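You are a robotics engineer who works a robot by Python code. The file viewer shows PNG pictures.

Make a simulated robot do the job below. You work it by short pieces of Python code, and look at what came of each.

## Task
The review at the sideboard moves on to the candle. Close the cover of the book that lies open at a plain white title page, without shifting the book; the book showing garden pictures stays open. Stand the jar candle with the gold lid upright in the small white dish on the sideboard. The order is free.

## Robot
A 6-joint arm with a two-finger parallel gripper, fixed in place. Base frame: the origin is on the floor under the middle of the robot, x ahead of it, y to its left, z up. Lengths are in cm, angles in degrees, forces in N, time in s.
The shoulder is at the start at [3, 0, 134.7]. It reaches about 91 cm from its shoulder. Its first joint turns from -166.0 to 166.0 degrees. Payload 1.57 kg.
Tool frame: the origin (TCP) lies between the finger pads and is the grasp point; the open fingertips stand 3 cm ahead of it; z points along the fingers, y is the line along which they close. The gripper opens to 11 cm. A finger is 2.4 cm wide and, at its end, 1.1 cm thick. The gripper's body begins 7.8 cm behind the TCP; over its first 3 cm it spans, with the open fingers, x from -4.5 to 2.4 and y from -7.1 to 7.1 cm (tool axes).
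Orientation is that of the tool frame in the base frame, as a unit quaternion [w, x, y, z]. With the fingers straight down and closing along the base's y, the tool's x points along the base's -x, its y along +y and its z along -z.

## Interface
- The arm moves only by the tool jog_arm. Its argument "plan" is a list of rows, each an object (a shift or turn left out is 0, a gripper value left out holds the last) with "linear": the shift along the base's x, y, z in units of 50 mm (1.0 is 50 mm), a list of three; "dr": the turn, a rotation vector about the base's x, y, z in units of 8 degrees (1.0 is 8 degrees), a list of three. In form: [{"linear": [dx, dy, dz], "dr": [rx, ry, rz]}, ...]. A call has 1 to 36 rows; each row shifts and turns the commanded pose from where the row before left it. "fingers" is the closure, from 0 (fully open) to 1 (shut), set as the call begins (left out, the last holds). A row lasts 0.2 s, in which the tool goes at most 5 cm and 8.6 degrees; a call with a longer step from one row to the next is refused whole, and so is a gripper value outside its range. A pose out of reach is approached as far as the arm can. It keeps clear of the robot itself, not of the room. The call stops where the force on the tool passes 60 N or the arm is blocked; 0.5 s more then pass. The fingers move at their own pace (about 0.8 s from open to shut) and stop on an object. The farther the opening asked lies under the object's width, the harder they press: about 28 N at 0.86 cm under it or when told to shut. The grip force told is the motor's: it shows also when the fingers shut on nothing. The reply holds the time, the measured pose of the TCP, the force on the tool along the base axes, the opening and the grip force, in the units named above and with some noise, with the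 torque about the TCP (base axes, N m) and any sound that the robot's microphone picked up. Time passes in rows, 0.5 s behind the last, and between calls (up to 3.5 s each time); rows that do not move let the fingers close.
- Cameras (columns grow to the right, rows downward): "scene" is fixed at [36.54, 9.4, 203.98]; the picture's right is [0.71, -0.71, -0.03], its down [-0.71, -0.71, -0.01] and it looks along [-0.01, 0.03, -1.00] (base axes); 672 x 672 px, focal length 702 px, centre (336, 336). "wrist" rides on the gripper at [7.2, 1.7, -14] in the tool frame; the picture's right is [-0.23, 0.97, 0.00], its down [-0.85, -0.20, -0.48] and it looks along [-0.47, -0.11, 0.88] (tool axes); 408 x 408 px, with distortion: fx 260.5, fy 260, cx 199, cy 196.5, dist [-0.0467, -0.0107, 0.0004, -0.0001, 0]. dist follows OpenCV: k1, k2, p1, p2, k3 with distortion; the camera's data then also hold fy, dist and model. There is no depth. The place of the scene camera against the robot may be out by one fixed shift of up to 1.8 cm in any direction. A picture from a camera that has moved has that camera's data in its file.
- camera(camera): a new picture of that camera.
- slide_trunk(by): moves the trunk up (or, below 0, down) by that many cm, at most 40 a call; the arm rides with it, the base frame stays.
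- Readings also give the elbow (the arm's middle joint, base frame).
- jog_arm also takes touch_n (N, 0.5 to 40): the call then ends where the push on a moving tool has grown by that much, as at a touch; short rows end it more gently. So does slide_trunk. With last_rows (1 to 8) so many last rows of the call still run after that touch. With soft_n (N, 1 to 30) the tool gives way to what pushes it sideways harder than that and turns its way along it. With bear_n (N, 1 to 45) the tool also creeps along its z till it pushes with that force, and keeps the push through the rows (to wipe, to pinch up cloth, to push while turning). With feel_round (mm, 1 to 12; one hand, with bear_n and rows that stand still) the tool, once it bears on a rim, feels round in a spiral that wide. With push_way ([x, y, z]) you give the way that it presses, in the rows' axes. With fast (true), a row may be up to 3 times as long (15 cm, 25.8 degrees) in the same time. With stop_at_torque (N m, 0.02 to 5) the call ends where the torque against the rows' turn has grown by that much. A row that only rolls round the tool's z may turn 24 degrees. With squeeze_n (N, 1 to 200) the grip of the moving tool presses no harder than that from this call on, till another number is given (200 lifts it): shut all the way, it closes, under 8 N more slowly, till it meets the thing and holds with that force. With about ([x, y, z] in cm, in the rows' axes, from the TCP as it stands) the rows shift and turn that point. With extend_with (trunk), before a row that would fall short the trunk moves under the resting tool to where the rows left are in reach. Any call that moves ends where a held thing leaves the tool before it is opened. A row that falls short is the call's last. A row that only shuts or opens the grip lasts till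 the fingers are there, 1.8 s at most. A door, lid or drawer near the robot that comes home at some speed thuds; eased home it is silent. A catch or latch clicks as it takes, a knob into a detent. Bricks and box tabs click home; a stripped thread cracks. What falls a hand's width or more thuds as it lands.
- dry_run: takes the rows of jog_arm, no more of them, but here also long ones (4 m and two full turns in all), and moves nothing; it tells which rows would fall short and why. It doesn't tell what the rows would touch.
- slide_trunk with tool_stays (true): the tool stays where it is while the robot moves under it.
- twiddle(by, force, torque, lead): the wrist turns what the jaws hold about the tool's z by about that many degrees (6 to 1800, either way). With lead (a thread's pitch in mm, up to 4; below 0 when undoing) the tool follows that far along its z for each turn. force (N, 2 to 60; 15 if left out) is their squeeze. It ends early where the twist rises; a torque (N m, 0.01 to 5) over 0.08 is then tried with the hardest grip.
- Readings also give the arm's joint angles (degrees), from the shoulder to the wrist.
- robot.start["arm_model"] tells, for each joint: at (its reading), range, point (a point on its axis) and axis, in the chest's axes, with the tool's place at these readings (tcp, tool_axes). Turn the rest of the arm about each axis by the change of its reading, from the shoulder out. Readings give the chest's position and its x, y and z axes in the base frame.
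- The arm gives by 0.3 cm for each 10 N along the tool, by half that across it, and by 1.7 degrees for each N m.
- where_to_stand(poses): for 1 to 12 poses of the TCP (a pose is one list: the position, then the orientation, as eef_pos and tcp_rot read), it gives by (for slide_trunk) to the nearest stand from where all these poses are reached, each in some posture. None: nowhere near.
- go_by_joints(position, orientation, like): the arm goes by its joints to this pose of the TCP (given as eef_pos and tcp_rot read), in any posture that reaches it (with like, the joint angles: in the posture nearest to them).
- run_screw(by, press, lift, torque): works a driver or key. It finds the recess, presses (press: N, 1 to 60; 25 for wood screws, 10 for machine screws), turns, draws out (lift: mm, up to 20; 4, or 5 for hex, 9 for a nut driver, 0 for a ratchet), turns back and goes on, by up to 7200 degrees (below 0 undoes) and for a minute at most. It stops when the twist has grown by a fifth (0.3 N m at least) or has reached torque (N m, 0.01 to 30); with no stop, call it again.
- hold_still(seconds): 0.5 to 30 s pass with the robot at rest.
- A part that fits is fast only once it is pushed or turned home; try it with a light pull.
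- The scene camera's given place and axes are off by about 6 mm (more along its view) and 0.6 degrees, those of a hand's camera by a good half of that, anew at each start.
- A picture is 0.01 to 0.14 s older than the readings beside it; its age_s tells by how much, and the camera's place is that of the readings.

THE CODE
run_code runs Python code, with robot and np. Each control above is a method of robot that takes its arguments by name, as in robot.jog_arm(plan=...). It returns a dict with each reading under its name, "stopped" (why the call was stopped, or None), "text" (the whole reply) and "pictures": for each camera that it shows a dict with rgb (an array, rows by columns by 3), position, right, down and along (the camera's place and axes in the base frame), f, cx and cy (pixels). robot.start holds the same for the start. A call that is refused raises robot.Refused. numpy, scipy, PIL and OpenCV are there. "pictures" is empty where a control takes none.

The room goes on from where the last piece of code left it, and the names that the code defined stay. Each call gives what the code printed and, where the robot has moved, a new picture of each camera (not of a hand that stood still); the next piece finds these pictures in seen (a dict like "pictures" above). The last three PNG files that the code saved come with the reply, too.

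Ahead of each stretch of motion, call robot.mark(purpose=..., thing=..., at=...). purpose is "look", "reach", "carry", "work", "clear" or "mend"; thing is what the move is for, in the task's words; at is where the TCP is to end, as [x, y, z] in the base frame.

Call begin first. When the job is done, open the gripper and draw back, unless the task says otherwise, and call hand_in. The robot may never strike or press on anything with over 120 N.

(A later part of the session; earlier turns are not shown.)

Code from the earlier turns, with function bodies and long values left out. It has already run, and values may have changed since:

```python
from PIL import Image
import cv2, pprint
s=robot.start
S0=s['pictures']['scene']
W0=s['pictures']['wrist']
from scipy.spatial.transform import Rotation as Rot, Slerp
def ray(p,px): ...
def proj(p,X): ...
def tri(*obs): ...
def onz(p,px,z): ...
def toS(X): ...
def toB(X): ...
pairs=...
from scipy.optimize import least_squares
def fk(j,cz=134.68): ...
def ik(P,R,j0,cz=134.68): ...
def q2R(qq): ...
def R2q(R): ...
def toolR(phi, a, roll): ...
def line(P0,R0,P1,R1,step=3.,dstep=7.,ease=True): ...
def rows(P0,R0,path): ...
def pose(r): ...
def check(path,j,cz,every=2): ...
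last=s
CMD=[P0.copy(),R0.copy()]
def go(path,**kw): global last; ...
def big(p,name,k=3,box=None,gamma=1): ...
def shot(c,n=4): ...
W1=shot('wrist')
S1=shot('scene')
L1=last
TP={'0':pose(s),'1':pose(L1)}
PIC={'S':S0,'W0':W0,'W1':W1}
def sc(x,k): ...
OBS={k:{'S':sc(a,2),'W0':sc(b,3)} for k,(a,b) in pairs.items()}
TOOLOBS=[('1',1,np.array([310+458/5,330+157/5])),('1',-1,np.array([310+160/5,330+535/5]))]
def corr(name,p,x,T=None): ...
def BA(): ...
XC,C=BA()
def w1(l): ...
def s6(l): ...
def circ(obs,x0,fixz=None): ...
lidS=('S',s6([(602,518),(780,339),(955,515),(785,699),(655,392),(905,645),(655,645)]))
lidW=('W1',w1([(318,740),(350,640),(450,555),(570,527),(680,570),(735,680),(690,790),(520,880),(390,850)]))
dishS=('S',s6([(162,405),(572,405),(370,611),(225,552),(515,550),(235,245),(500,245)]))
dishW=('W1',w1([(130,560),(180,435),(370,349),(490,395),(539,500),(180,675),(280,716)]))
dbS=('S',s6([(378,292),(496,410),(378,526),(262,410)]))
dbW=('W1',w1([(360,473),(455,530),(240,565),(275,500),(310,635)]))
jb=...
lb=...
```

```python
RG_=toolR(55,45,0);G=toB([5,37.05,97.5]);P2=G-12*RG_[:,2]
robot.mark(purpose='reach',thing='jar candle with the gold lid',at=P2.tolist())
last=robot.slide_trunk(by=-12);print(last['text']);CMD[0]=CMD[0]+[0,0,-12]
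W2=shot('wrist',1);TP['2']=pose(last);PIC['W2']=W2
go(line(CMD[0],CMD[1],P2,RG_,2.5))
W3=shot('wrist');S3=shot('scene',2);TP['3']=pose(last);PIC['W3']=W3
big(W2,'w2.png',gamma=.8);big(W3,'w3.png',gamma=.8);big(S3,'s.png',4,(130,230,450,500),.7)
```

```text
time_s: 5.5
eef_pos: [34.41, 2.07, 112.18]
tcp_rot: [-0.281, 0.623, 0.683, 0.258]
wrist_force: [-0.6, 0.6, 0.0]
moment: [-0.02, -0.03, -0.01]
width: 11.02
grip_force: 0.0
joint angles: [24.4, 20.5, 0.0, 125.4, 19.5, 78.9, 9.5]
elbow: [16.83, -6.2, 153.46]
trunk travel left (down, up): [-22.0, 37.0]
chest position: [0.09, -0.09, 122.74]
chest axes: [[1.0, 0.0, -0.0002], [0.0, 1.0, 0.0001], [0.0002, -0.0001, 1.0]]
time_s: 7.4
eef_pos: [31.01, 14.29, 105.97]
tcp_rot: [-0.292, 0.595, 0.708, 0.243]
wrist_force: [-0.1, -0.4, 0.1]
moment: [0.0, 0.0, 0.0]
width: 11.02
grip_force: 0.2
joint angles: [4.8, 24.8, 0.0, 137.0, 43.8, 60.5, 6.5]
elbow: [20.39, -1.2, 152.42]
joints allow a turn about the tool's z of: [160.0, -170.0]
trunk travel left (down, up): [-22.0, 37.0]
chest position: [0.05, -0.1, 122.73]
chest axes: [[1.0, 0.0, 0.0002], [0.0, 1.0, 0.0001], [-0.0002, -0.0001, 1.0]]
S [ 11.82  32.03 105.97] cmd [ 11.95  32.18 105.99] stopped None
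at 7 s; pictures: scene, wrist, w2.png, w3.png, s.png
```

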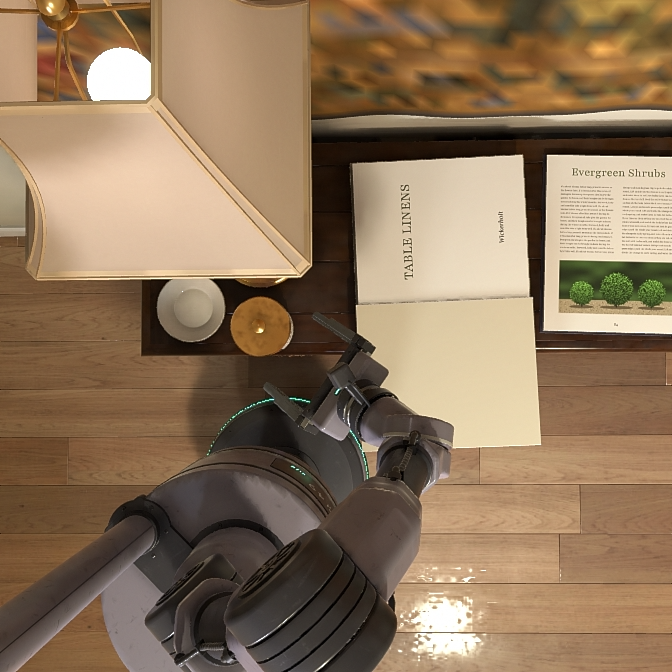

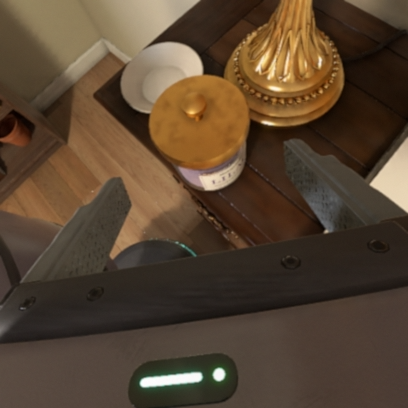

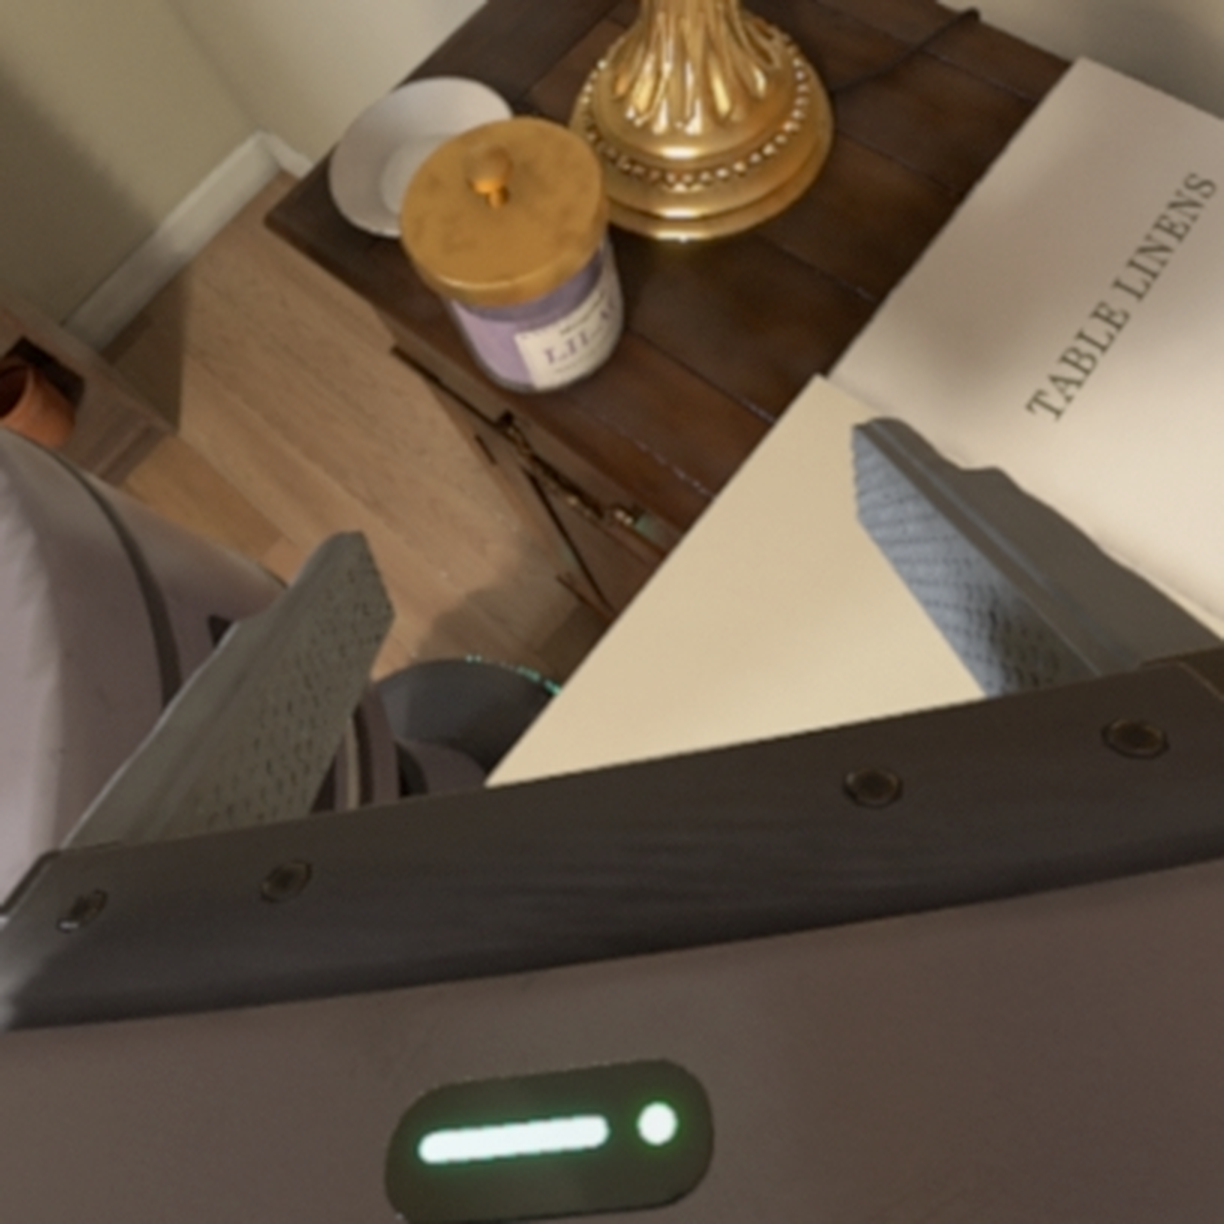

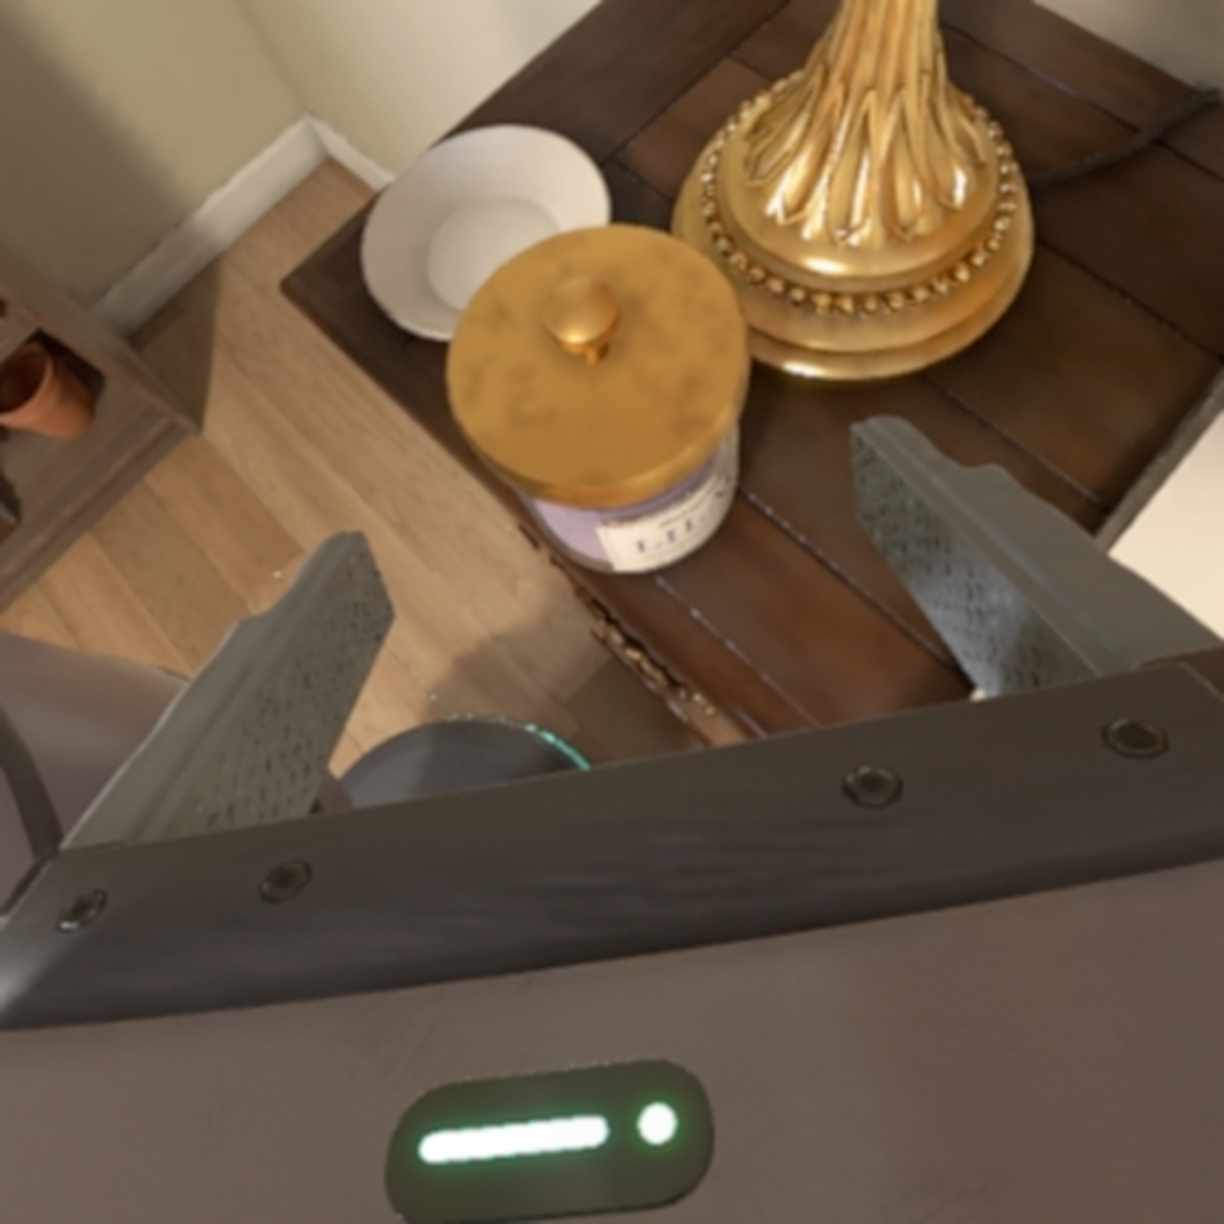

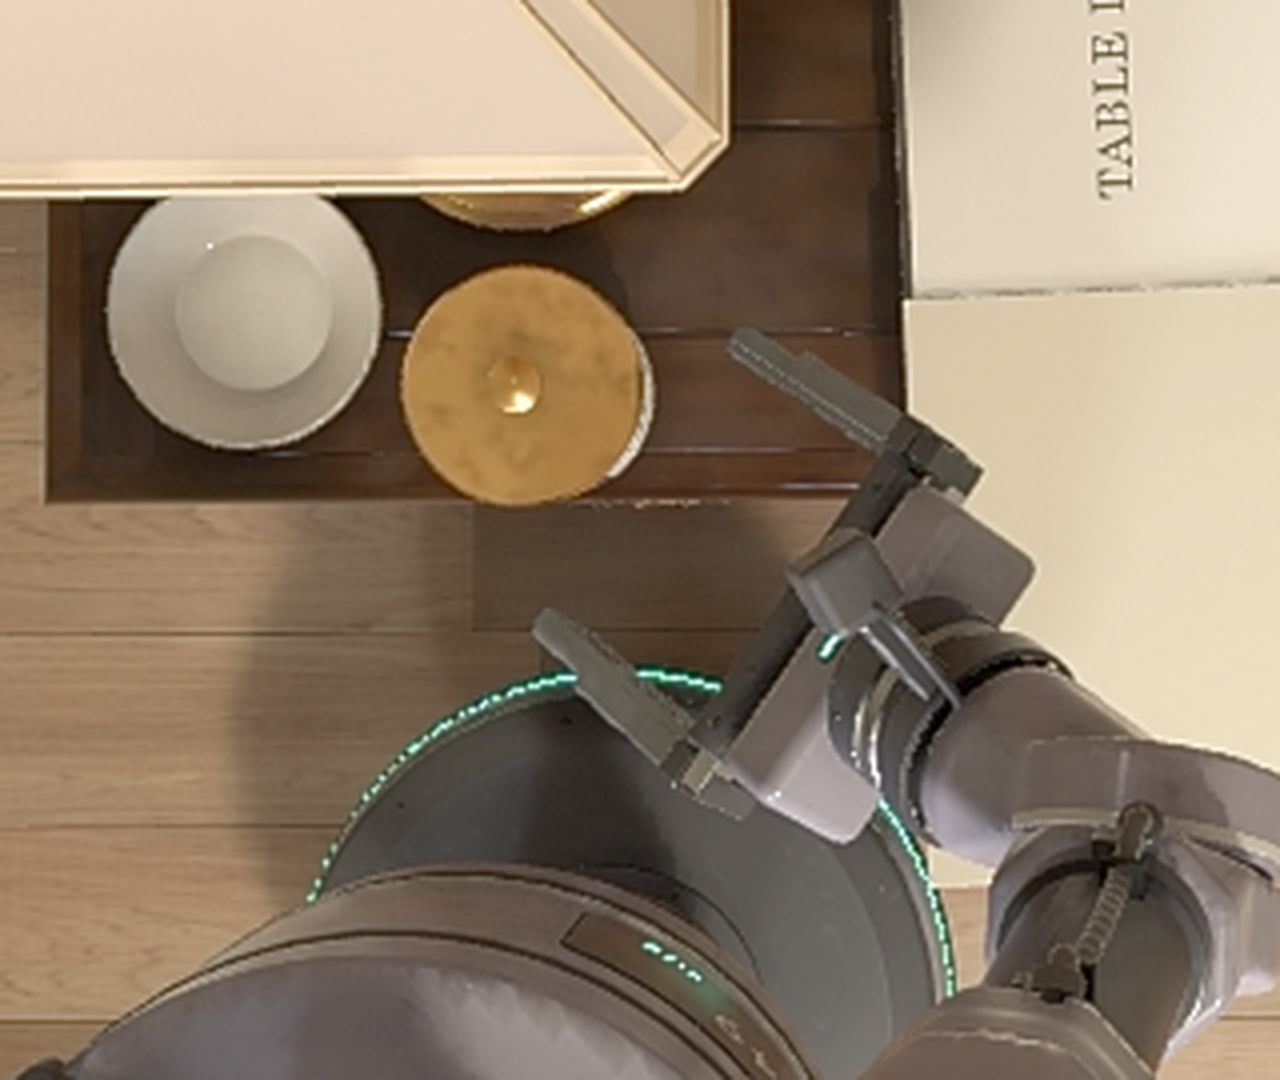

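```python
def w3(l): return [sc(p,3) for p in l]
OBS['spine l']['W2']=sc((816,374),3);OBS['page tl']['W2']=sc((1082,57),3)
OBS['sb corner']['W2']=sc((263,222),3);OBS['sb corner']['W3']=sc((280,287),3)
OBS['knob']['W2']=sc((488,171),3);OBS['knob']['W3']=sc((583,314),3)
OBS['S']['W2']=sc((1203,186),3);OBS['T']['W2']=sc((1043,411),3)
OBS['label']={'W1':np.array([120+552/8,30+960/8]),'W2':sc((514,336),3),'W3':sc((597,524),3)}
OBS['room']={'W1':sc((290,176),3),'W2':sc((260,131),3),'W3':sc((308,115),3)}
TOOLOBS+=[('3',1,np.array([130+727/4,230+347/4])),('3',-1,np.array([130+550/4,230+607/4]))]
XC,C=BA()
lid2=('W2',w3([(402,218),(440,150),(525,117),(580,138),(603,190),(560,255),(490,277),(430,262)]))
lid3=('W3',w3([(447,370),(490,275),(620,224),(700,252),(748,335),(700,435),(580,484),(490,455)]))
d2=('W2',w3([(329,180),(365,110),(445,77),(495,92),(350,222),(385,236)]))
d3=('W3',w3([(361,250),(400,175),(510,125),(580,148),(611,205),(385,312),(435,339)]))
lid=circ([lidS,lidW,lid2,lid3],[5,37,101,4]);dish=circ([dishS,dishW,d2,d3],[-7,40,95,5])
db=circ([dbS,('W3',w3([(428,262),(455,212),(505,198),(550,215),(445,300)])),('W2',w3([(382,185),(400,148),(440,135)]))],[-7,40,93,3])
print(lid,dish,db,sep='\n')
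jb2=jb+[('W2',w3([(495,378),(540,392),(590,376),(618,340)])),('W3',w3([(570,558),(630,574),(690,553),(728,508)]))]
for z in(92,92.5,93,93.5,94):print('jar bottom',circ(jb2,[5,37,z,4],z))
lbot=[('W2',w3([(450,296),(500,305),(560,285),(595,250)])),('W3',w3([(540,498),(610,507),(680,482),(725,435)]))]
for z in(99.5,100,100.5):print('lid bottom',circ(lbot,[5,37,z,4],z))
def ring(c,z,r): t=np.linspace(0,2*np.pi,60);return toB(np.stack([c[0]+r*np.cos(t),c[1]+r*np.sin(t),z+0*t],1))
def over(p,curves,name,k=3,box=None,gamma=.8):
    a=(255*(p['rgb']/255.)**gamma).astype(np.uint8);a=np.array(Image.fromarray(a).resize((a.shape[1]*k,a.shape[0]*k),Image.LANCZOS))
    for cv in curves: cv2.polylines(a,[np.round((proj(p,cv)*k-.5)*8).astype(np.int32)],False,(0,255,0),1,cv2.LINE_AA,3)
    if box:a=a[box[1]*k:box[3]*k,box[0]*k:box[2]*k]
    Image.fromarray(a).save(name)
L=lid[0];D=dish[0]
cv=[ring(L,L[2],L[3]),ring(L,L[2]-1.5,L[3]),ring(L,93,4.15),ring(D,D[2],D[3])]
over(C['W2'],cv,'a.png',8,(95,15,225,145));over(C['W3'],cv,'b.png',6,(105,30,275,205))
```

```text
scene [ 0.26  0.57  1.    0.43 -0.6  -0.66] wrist [-0.14 -0.43  0.27  0.1   0.5  -0.34] rms 0.7380054708434718 [ 0.49  1.16  1.05  0.08 -0.13 -1.12 -1.54  0.62  1.19  0.11]
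cover nr [46.74 19.03 97.77]
spine l [19.01 40.48 96.61]
spine r [46.07 41.32 96.96]
g ll [48.6  36.29 93.14]
g tl [49.84 64.15 93.38]
gp1 [51.16 47.25 93.86]
gp2 [50.57 39.04 94.54]
T [27.22 44.67 96.33]
S [26.84 58.73 96.26]
page tl [18.64 62.66 96.18]
sb corner [-16.09  32.94  91.04]
knob [  4.75  37.17 102.79]
label [ 7.13 34.05 96.99]
room [-123.59   66.06   17.95]
(array([  4.77,  37.19, 101.34,   4.33]), np.float64(0.25))
(array([-7.08, 40.51, 94.56,  5.55]), np.float64(0.21))
(array([-7.14, 40.52, 92.92,  3.11]), np.float64(0.18))
jar bottom (array([ 4.65, 37.29, 92.  ,  4.2 ]), np.float64(0.25))
jar bottom (array([ 4.82, 37.17, 92.5 ,  4.19]), np.float64(0.2))
jar bottom (array([ 5.  , 37.03, 93.  ,  4.16]), np.float64(0.2))
jar bottom (array([ 5.19, 36.89, 93.5 ,  4.12]), np.float64(0.31))
jar bottom (array([ 5.4 , 36.73, 94.  ,  4.08]), np.float64(0.42))
lid bottom (array([ 4.7 , 37.22, 99.5 ,  4.31]), np.float64(0.15))
lid bottom (array([  4.95,  37.06, 100.  ,   4.3 ]), np.float64(0.04))
lid bottom (array([  5.23,  36.89, 100.5 ,   4.27]), np.float64(0.09))
at 7 s; pictures: a.png, b.png
```

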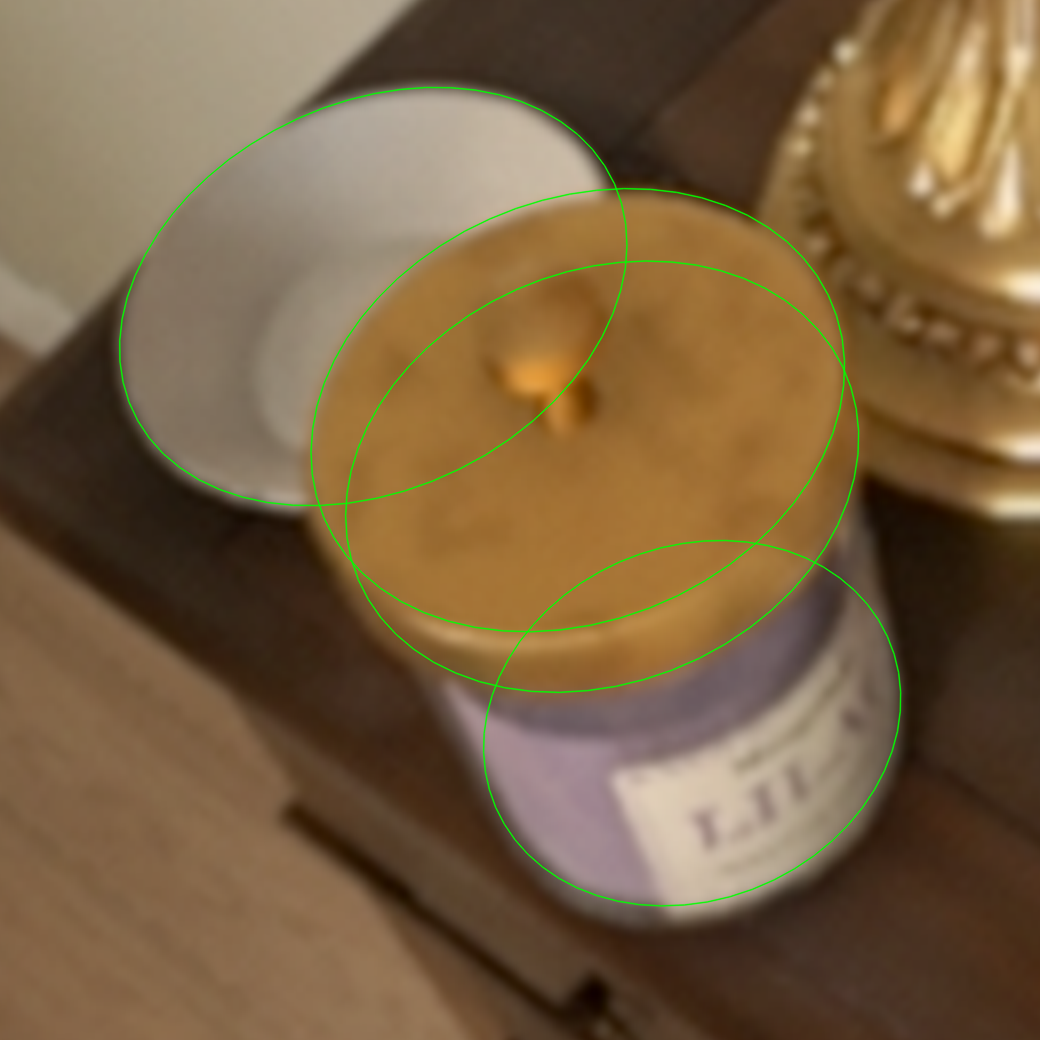

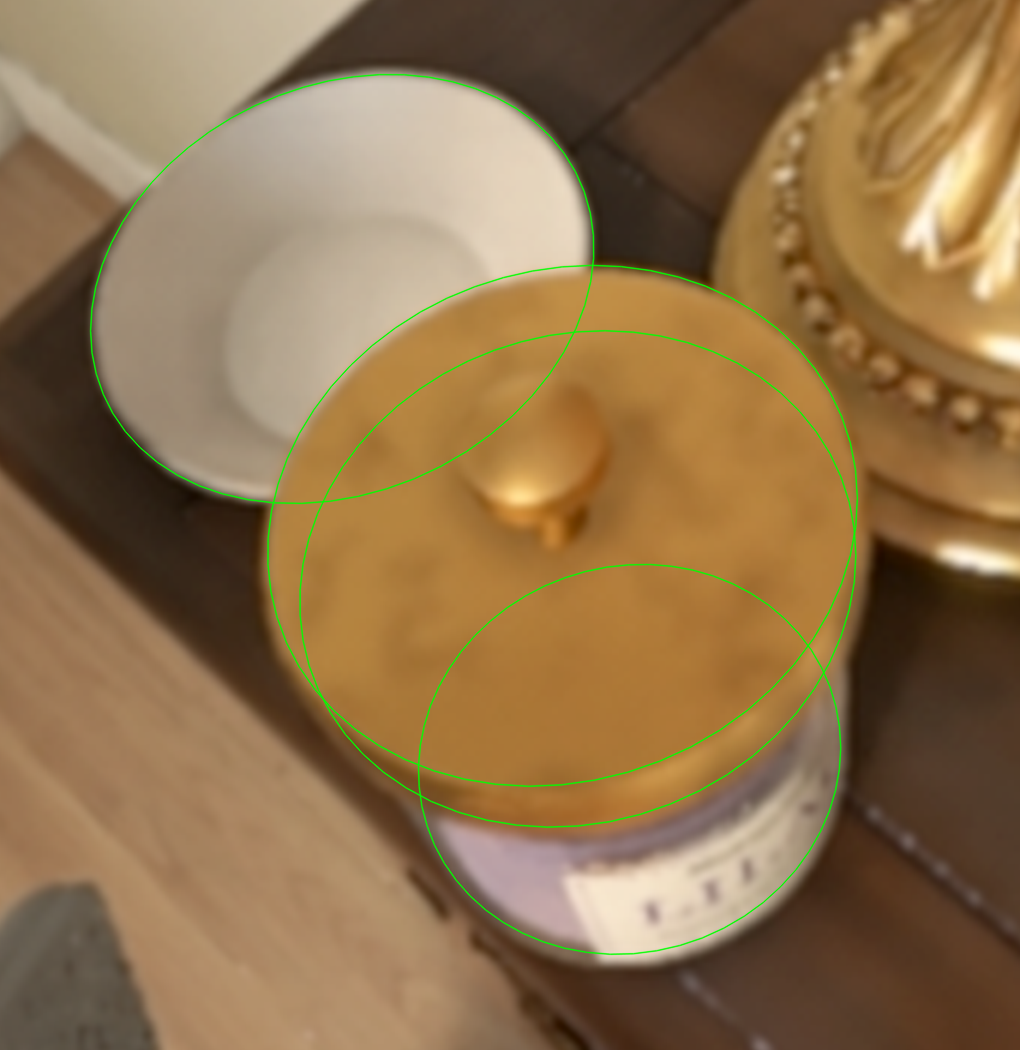

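```python
G=toB([4.9,37.25,96.8])-.9*RG_[:,2]
robot.mark(purpose='reach',thing='jar candle with the gold lid',at=G.tolist())
go(line(CMD[0],CMD[1],G,RG_,1.6))
if not last['stopped'] and np.linalg.norm(last['wrist_force'])<4:
    go([tuple(CMD)],fingers=1)
W4=shot('wrist',2);big(W4,'w.png',gamma=.8)
```

```text
time_s: 9.6
eef_pos: [29.73, 22.19, 97.48]
tcp_rot: [-0.292, 0.595, 0.708, 0.243]
wrist_force: [-0.5, 0.2, -0.5]
moment: [0.03, 0.03, -0.01]
width: 11.02
grip_force: 0.0
joint angles: [-10.1, 40.9, 0.0, 136.7, 74.0, 52.2, -10.2]
elbow: [27.68, 4.52, 146.21]
joints allow a turn about the tool's z of: [180.0, -160.0]
trunk travel left (down, up): [-22.0, 37.0]
chest position: [0.08, -0.08, 122.73]
chest axes: [[1.0, 0.0, 0.0], [0.0, 1.0, 0.0], [0.0, 0.0, 1.0]]
S [ 5.33 36.71 97.48] cmd [ 5.42 36.88 97.44] stopped None
time_s: 11.0
eef_pos: [29.73, 22.17, 97.45]
tcp_rot: [-0.293, 0.595, 0.707, 0.246]
wrist_force: [0.1, -1.2, -0.6]
mean force: [0.32, -0.65, 0.07]
moment: [0.08, 0.02, -0.01]
width: 8.13
grip_force: 28.1
joint angles: [-9.9, 41.1, 0.0, 136.7, 74.0, 52.5, -10.6]
elbow: [28.01, 4.43, 146.33]
joints allow a turn about the tool's z of: [180.0, -160.0]
trunk travel left (down, up): [-22.0, 37.0]
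chest position: [0.08, -0.09, 122.73]
chest axes: [[1.0, 0.0, 0.0], [0.0, 1.0, 0.0001], [0.0, -0.0001, 1.0]]
S [ 5.35 36.7  97.45] cmd [ 5.42 36.88 97.44] stopped None
at 11 s; pictures: scene, wrist, w.png
```

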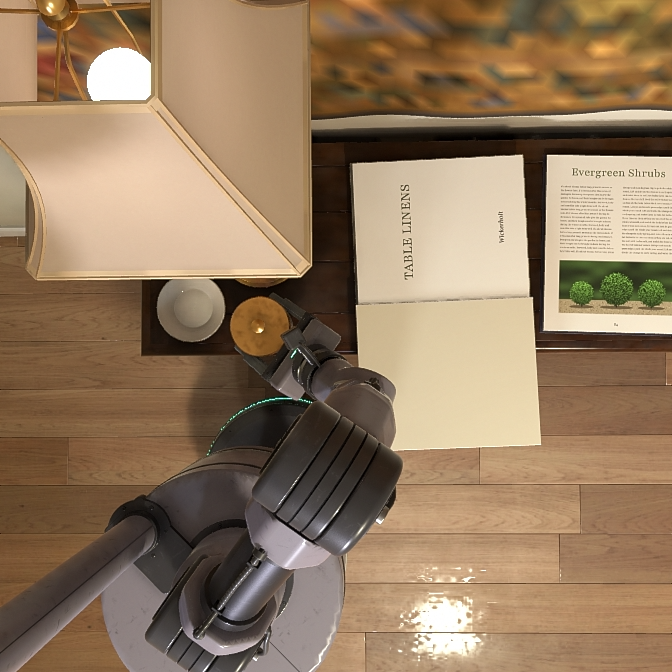

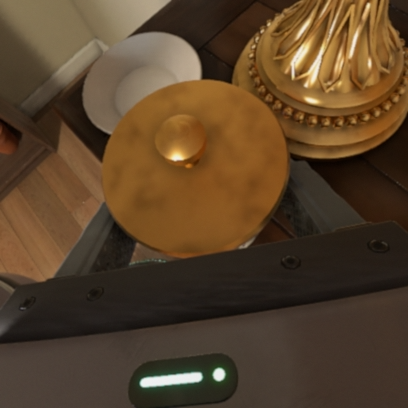

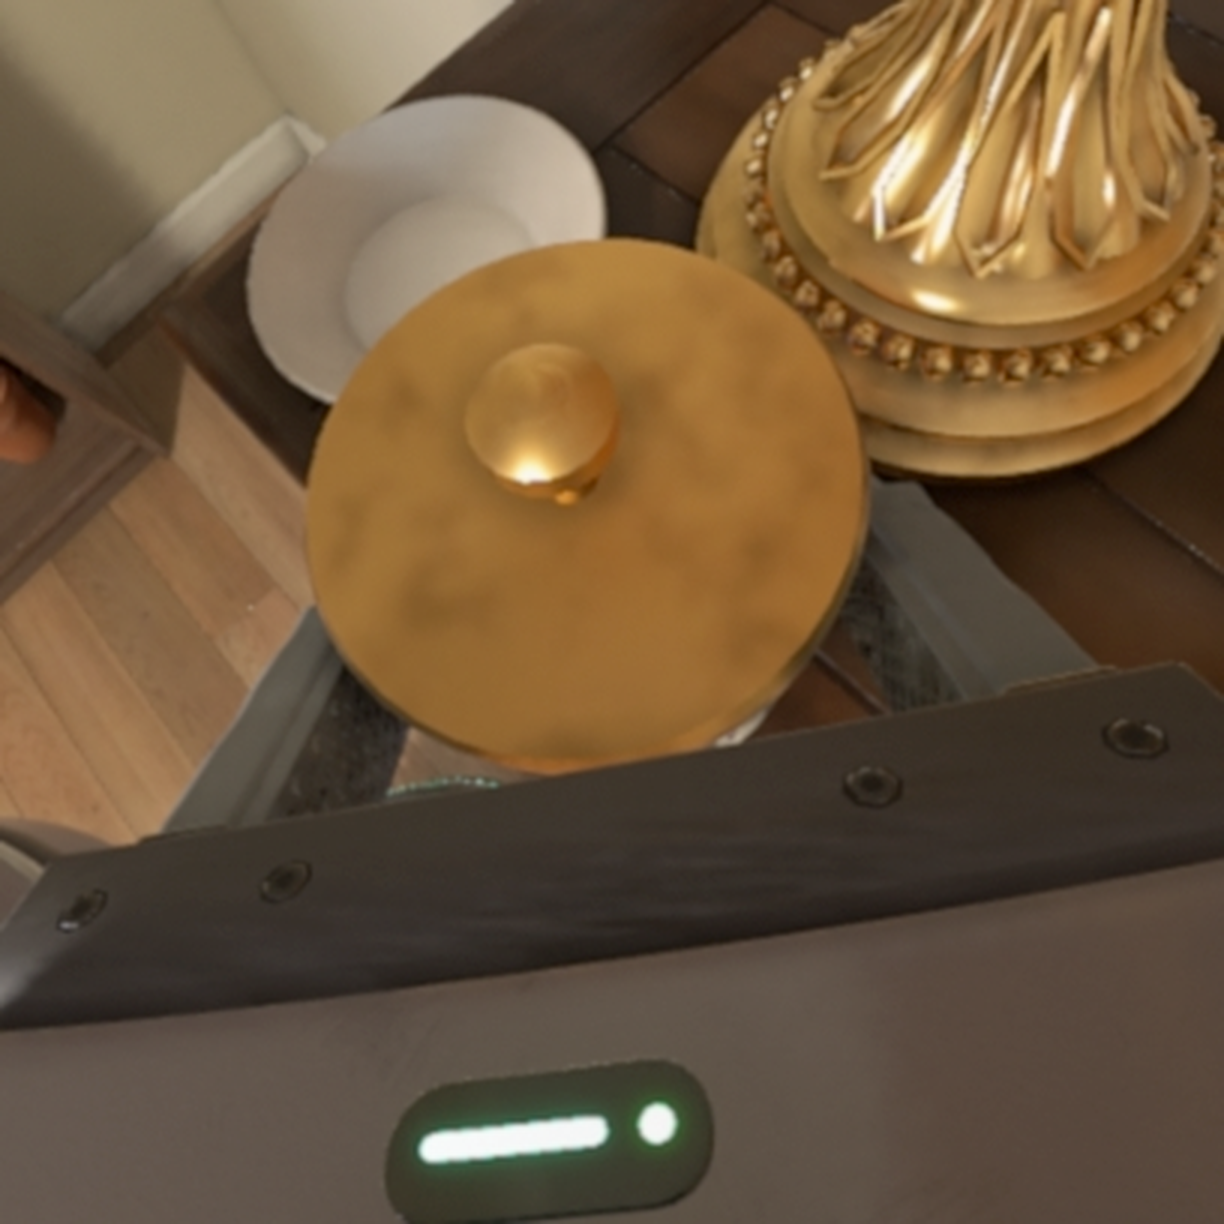

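```python
S4=shot('scene',3);TP['4']=pose(last);PIC['W4']=W4;C['W4']=corr('W4',W4,XC)
d4=('W4',w3([(247,285),(300,170),(400,107),(470,95),(560,124),(606,215),(275,362),(325,402)]))
lid4=('W4',w3([(306,515),(365,355),(480,266),(620,238),(780,297),(865,480),(800,655),(600,762),(400,712)]))
print(circ([dishS,d3,d4],[-7,40,95,5]),circ([dishS,dishW,d2,d3,d4],[-7,40,95,5]))
for z in(100.8,101.2,101.6):print(circ([lid4],[5,37,z,4],z))
over(dict(C['S'],rgb=S4['rgb']),[ring(L,L[2],L[3]),ring(D,D[2],D[3])],'a.png',8,(145,265,315,385))
over(dict(C['S'],rgb=S3['rgb']),[ring(L,L[2],L[3]),ring(D,D[2],D[3])],'b.png',8,(145,265,315,385))
```

```text
(array([-7.03, 40.5 , 94.57,  5.5 ]), np.float64(0.2)) (array([-7.09, 40.5 , 94.52,  5.55]), np.float64(0.21))
(array([  4.62,  37.12, 100.8 ,   4.61]), np.float64(0.01))
(array([  4.81,  37.05, 101.2 ,   4.44]), np.float64(0.01))
(array([  5.  ,  36.98, 101.6 ,   4.28]), np.float64(0.01))
at 11 s; pictures: a.png, b.png
```

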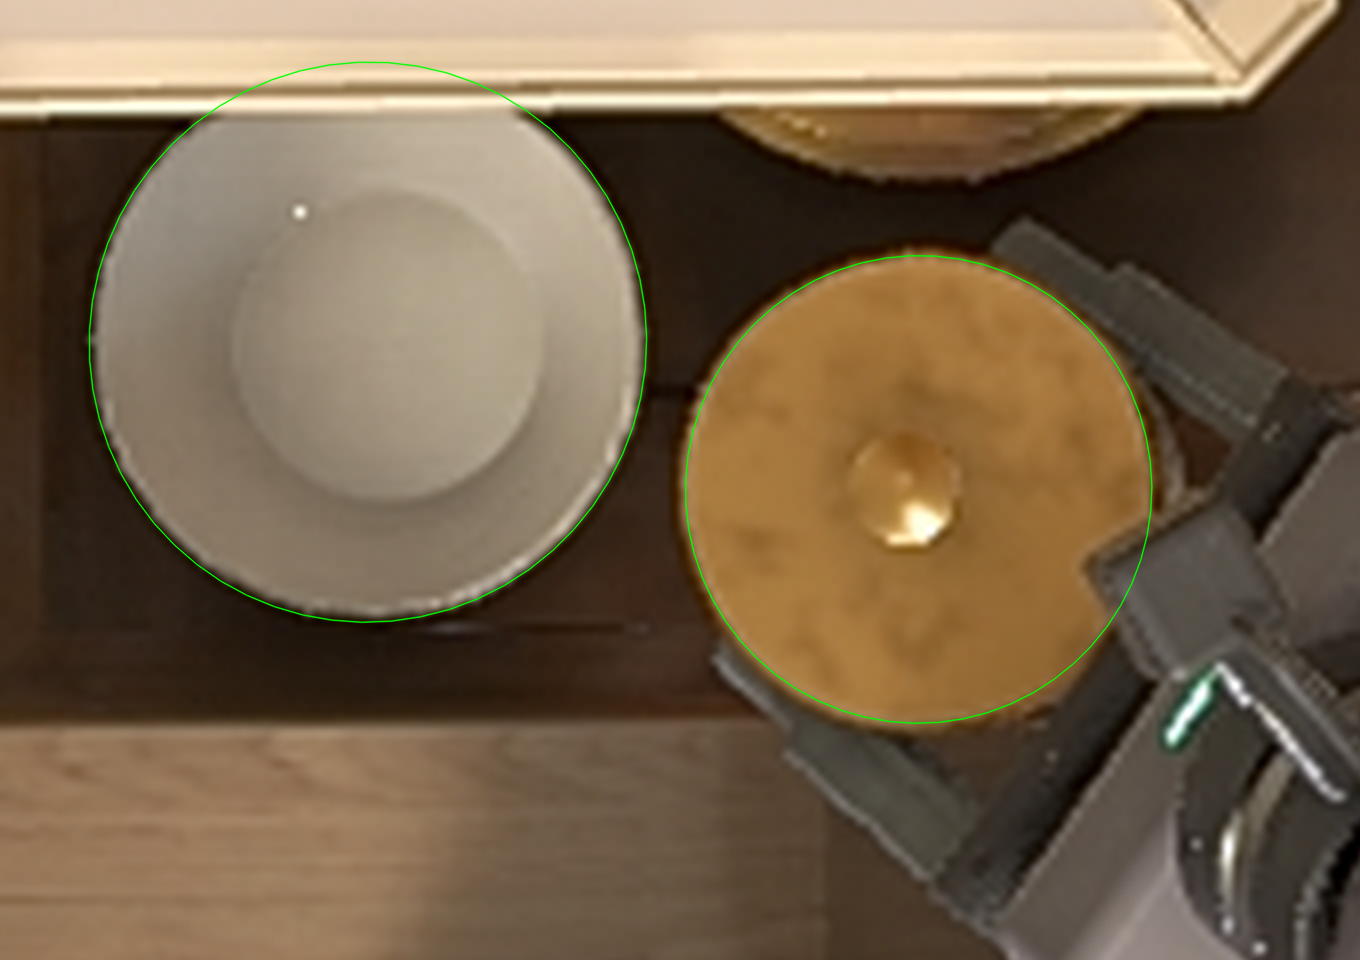

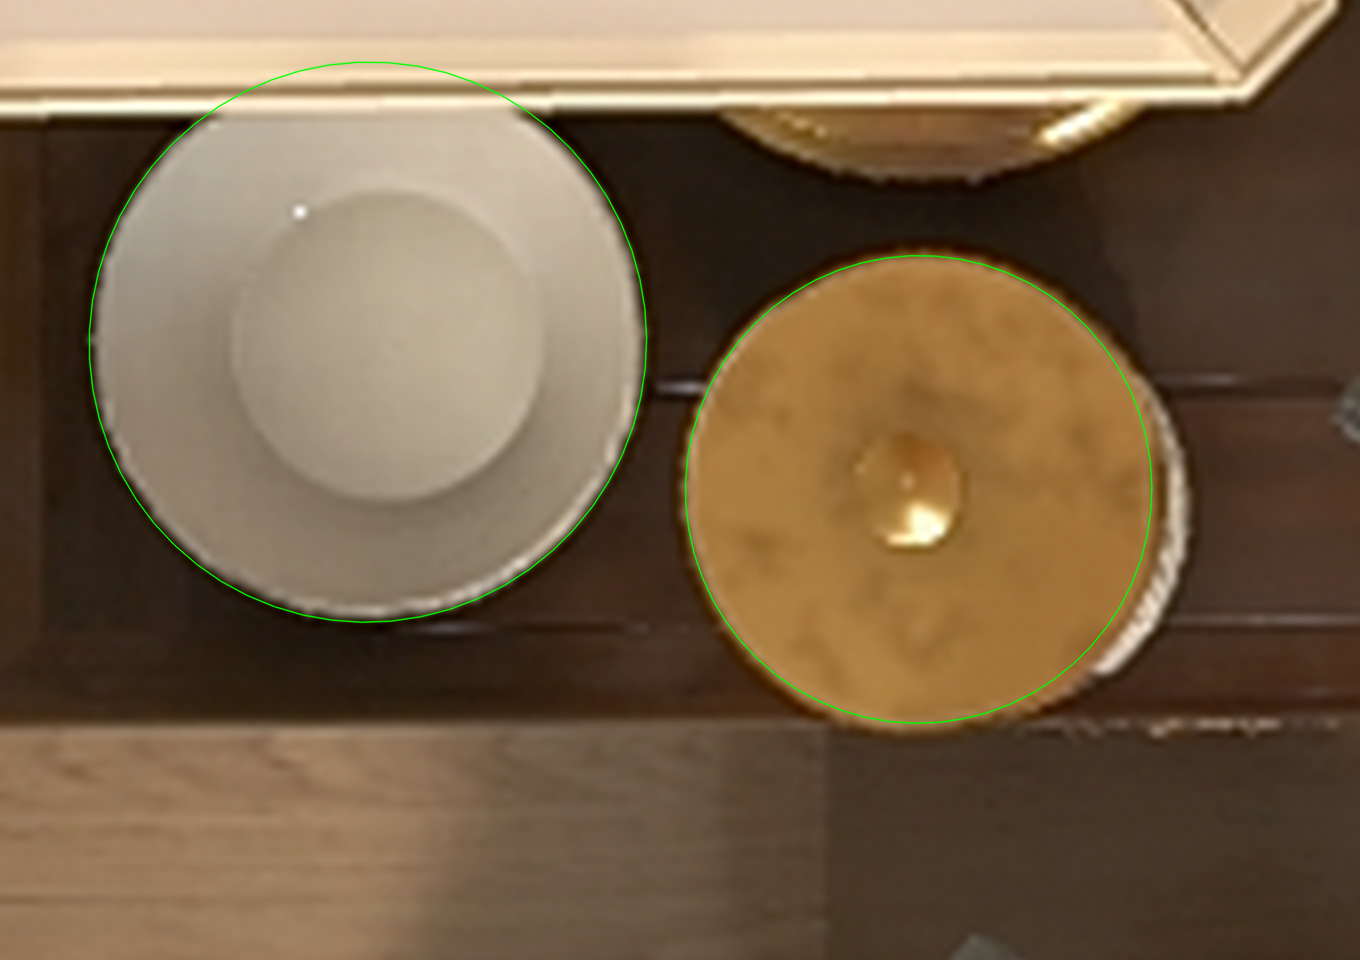

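```python
dS=np.array([-11.83,3.35,0])
pts=[(0,.6),(0,1.8),(.01,3.1),(.08,4.1),(.22,4.5),(.4,4.5),(.58,4.5),(.75,4.4),(.89,4.1),(.97,3.6),(1,3.1)]
path=[(G+toB(dS*t+[0,0,h]),RG_) for t,h in pts]
print(robot.dry_run(plan=rows(*CMD,path))['text'])
robot.mark(purpose='carry',thing='jar candle with the gold lid',at=(G+toB(dS+[0,0,1.2])).tolist())
go(path)
W5=shot('wrist',2);S5=shot('scene',3);TP['5']=pose(last);PIC['W5']=W5;C['W5']=corr('W5',W5,XC)
cv=[ring(D,L[2]+3.05,L[3]),ring(D,D[2],D[3])]
over(dict(C['S'],rgb=S5['rgb']),cv,'a.png',8,(125,255,295,385));over(C['W5'],cv,'b.png')
```

```text
every row is in reach
time_s: 13.7
eef_pos: [23.66, 32.95, 100.46]
tcp_rot: [-0.292, 0.596, 0.707, 0.246]
wrist_force: [0.8, 0.2, -5.0]
moment: [-0.02, -0.03, 0.02]
width: 8.13
grip_force: 27.1
joint angles: [-34.0, 34.1, 0.0, 141.1, 96.4, 50.1, -6.5]
elbow: [21.51, 12.48, 149.09]
joints allow a turn about the tool's z of: [180.0, -160.0]
trunk travel left (down, up): [-22.0, 37.0]
chest position: [0.07, -0.08, 122.73]
chest axes: [[1.0, 0.0, 0.0], [0.0, 1.0, 0.0], [0.0, 0.0, 1.0]]
heard: pop
S [ -6.57  40.03 100.46] cmd [ -6.41  40.23 100.54] stopped None
at 14 s; pictures: scene, wrist, a.png, b.png
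```

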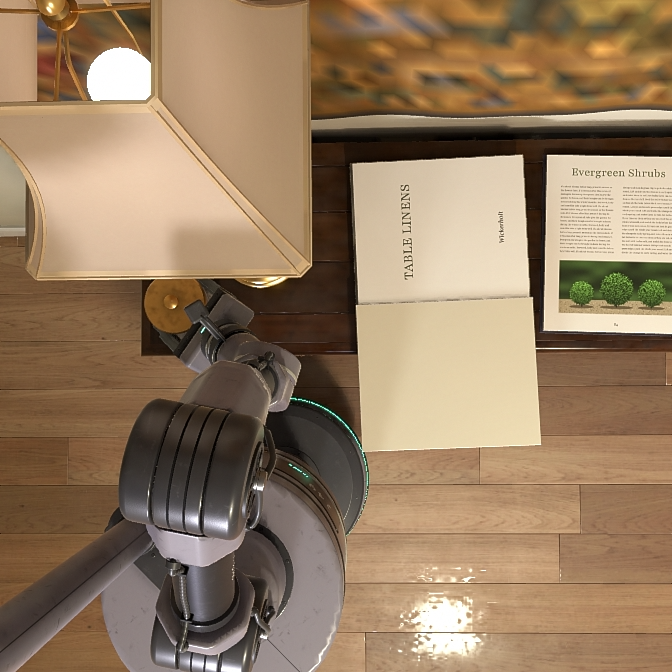

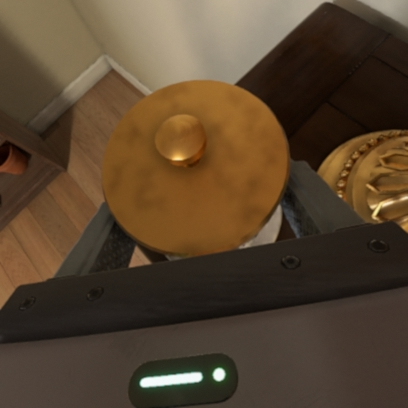

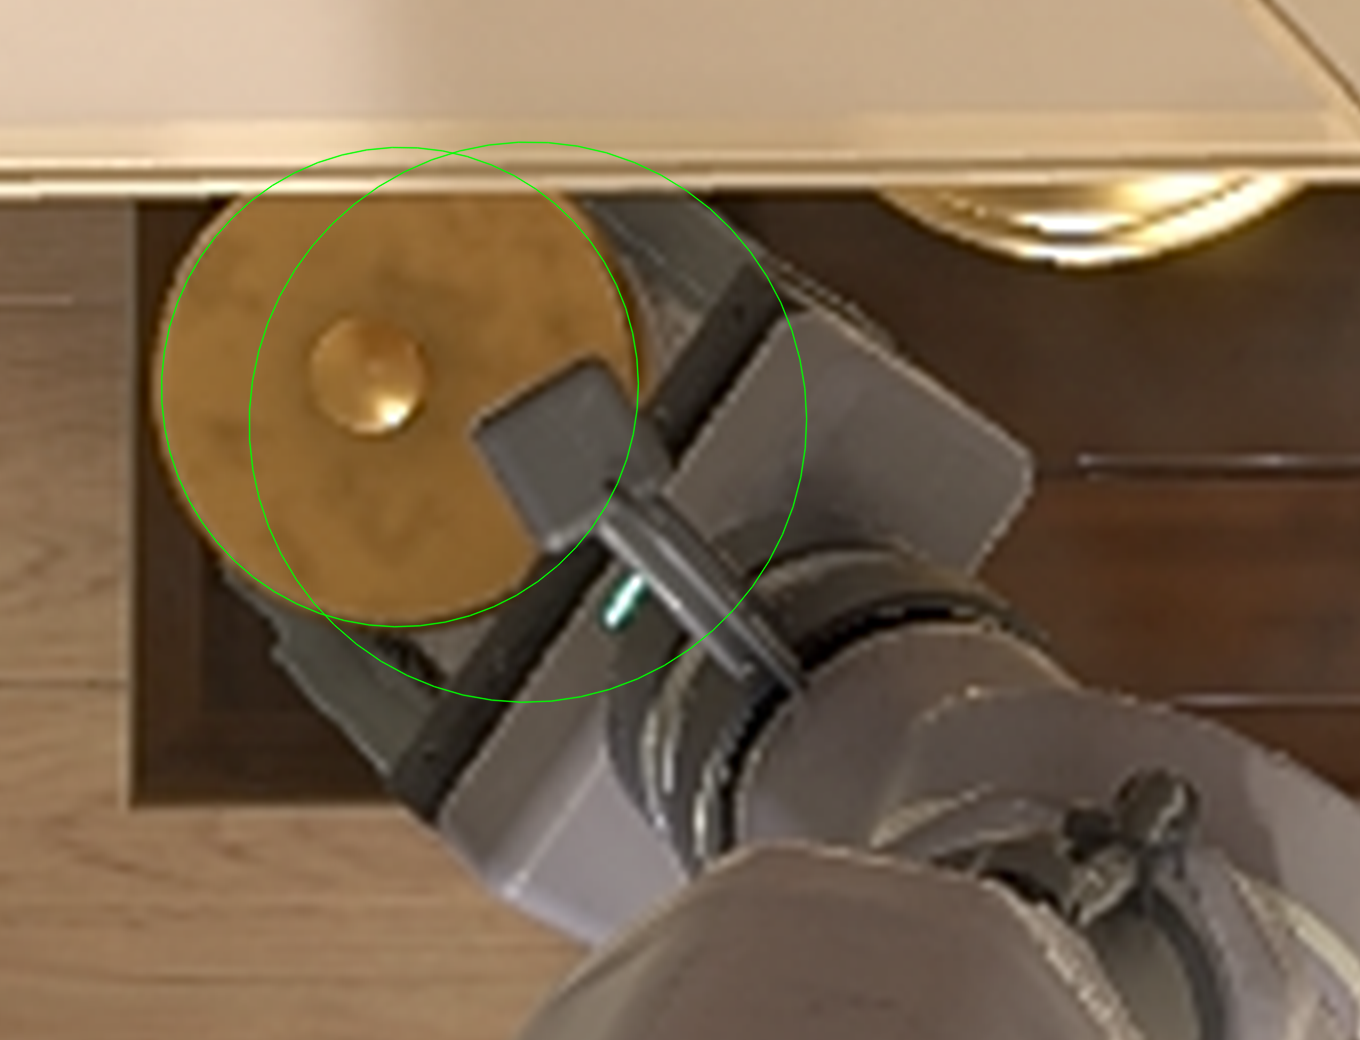

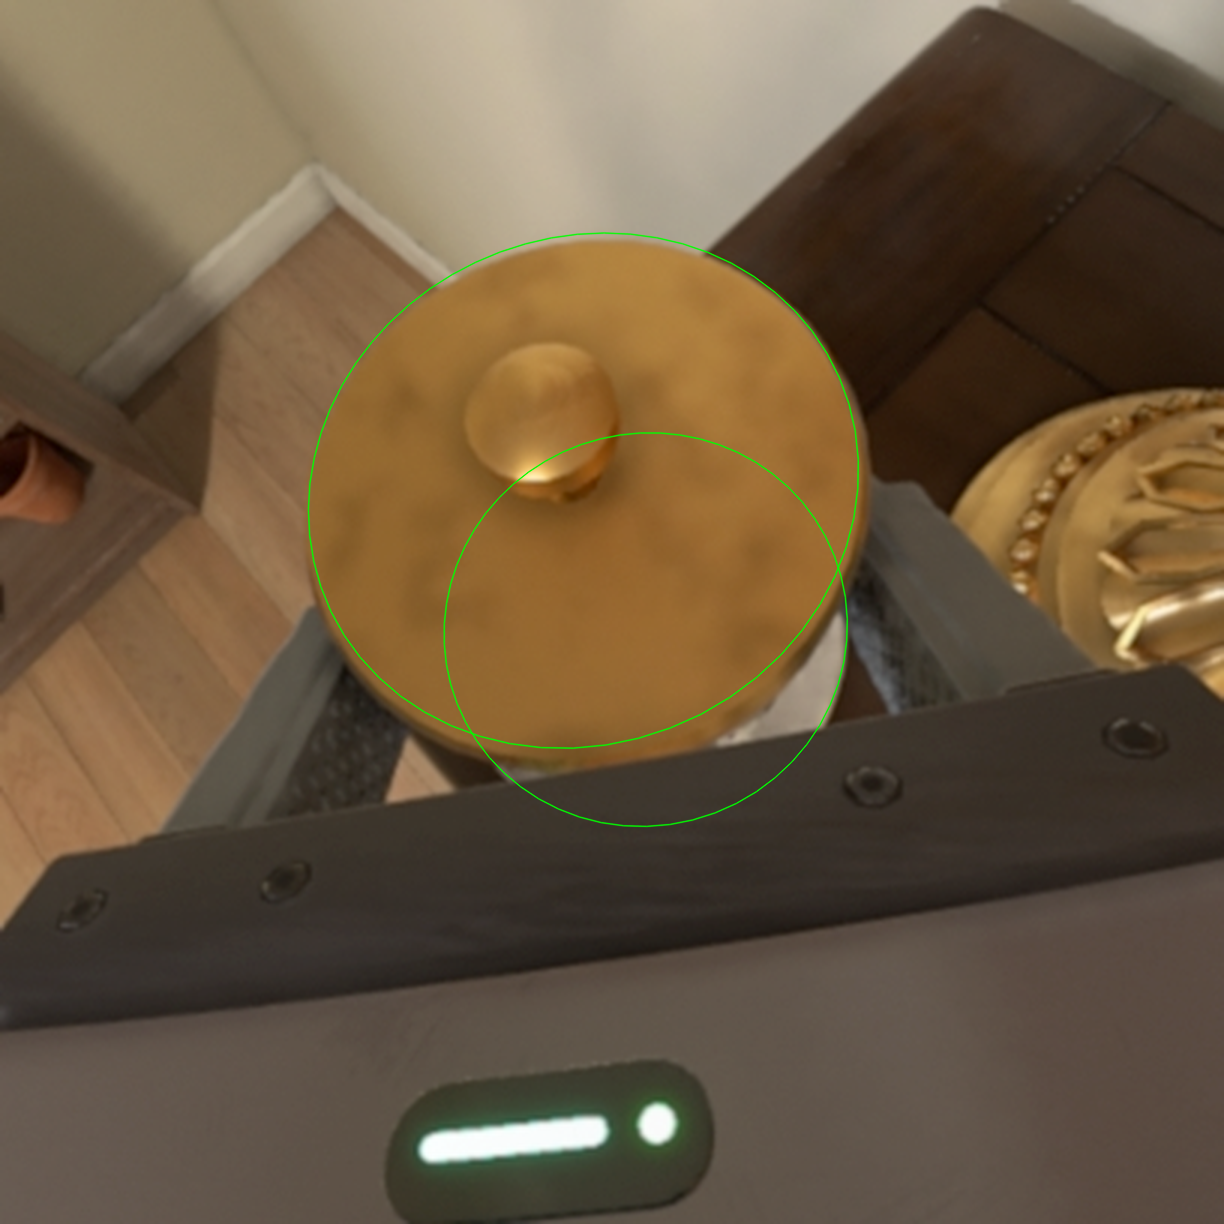

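```python
Pc=CMD[0].copy()
path=[(Pc+[0,0,-.2*i],RG_) for i in range(1,16)]
go(path,touch_n=4)
r=robot.hold_still(seconds=.5);print(r['text'])
W6=shot('wrist',2);big(W6,'w.png',gamma=.8)
```

```text
time_s: 16.4
eef_pos: [23.78, 33.01, 98.7]
tcp_rot: [-0.292, 0.596, 0.707, 0.245]
wrist_force: [0.1, -0.6, -4.2]
moment: [-0.05, -0.01, 0.0]
width: 8.13
grip_force: 27.8
joint angles: [-34.2, 37.8, 0.0, 140.3, 98.9, 51.3, -10.8]
elbow: [22.76, 13.62, 147.49]
joints allow a turn about the tool's z of: [180.0, -160.0]
trunk travel left (down, up): [-22.0, 37.0]
chest position: [0.09, -0.07, 122.73]
chest axes: [[1.0, 0.0, -0.0002], [0.0, 1.0, -0.0001], [0.0002, 0.0001, 1.0]]
stopped in row 11: the force on the tool changed by as much as was asked; the commanded pose now lies on the row's line, as far along as the tool got
S [-6.53 40.16 98.7 ] cmd [-6.53 40.16 98.7 ] stopped stopped in row 11: the force on the tool changed by as much as was asked; the commanded pose now lies on the row's line, as far along as the tool got
time_s: 16.9
eef_pos: [23.74, 32.98, 98.7]
tcp_rot: [-0.292, 0.596, 0.707, 0.246]
wrist_force: [0.8, 0.3, -3.4]
mean force: [0.41, 0.13, -3.72]
moment: [0.0, -0.04, -0.03]
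width: 8.13
grip_force: 27.8
joint angles: [-34.2, 37.8, 0.0, 140.4, 99.1, 51.4, -11.1]
elbow: [22.76, 13.62, 147.49]
trunk travel left (down, up): [-22.0, 37.0]
chest position: [0.09, -0.06, 122.73]
chest axes: [[1.0, 0.0, -0.0002], [0.0, 1.0, -0.0002], [0.0002, 0.0002, 1.0]]
at 17 s; pictures: scene, wrist, w.png
```

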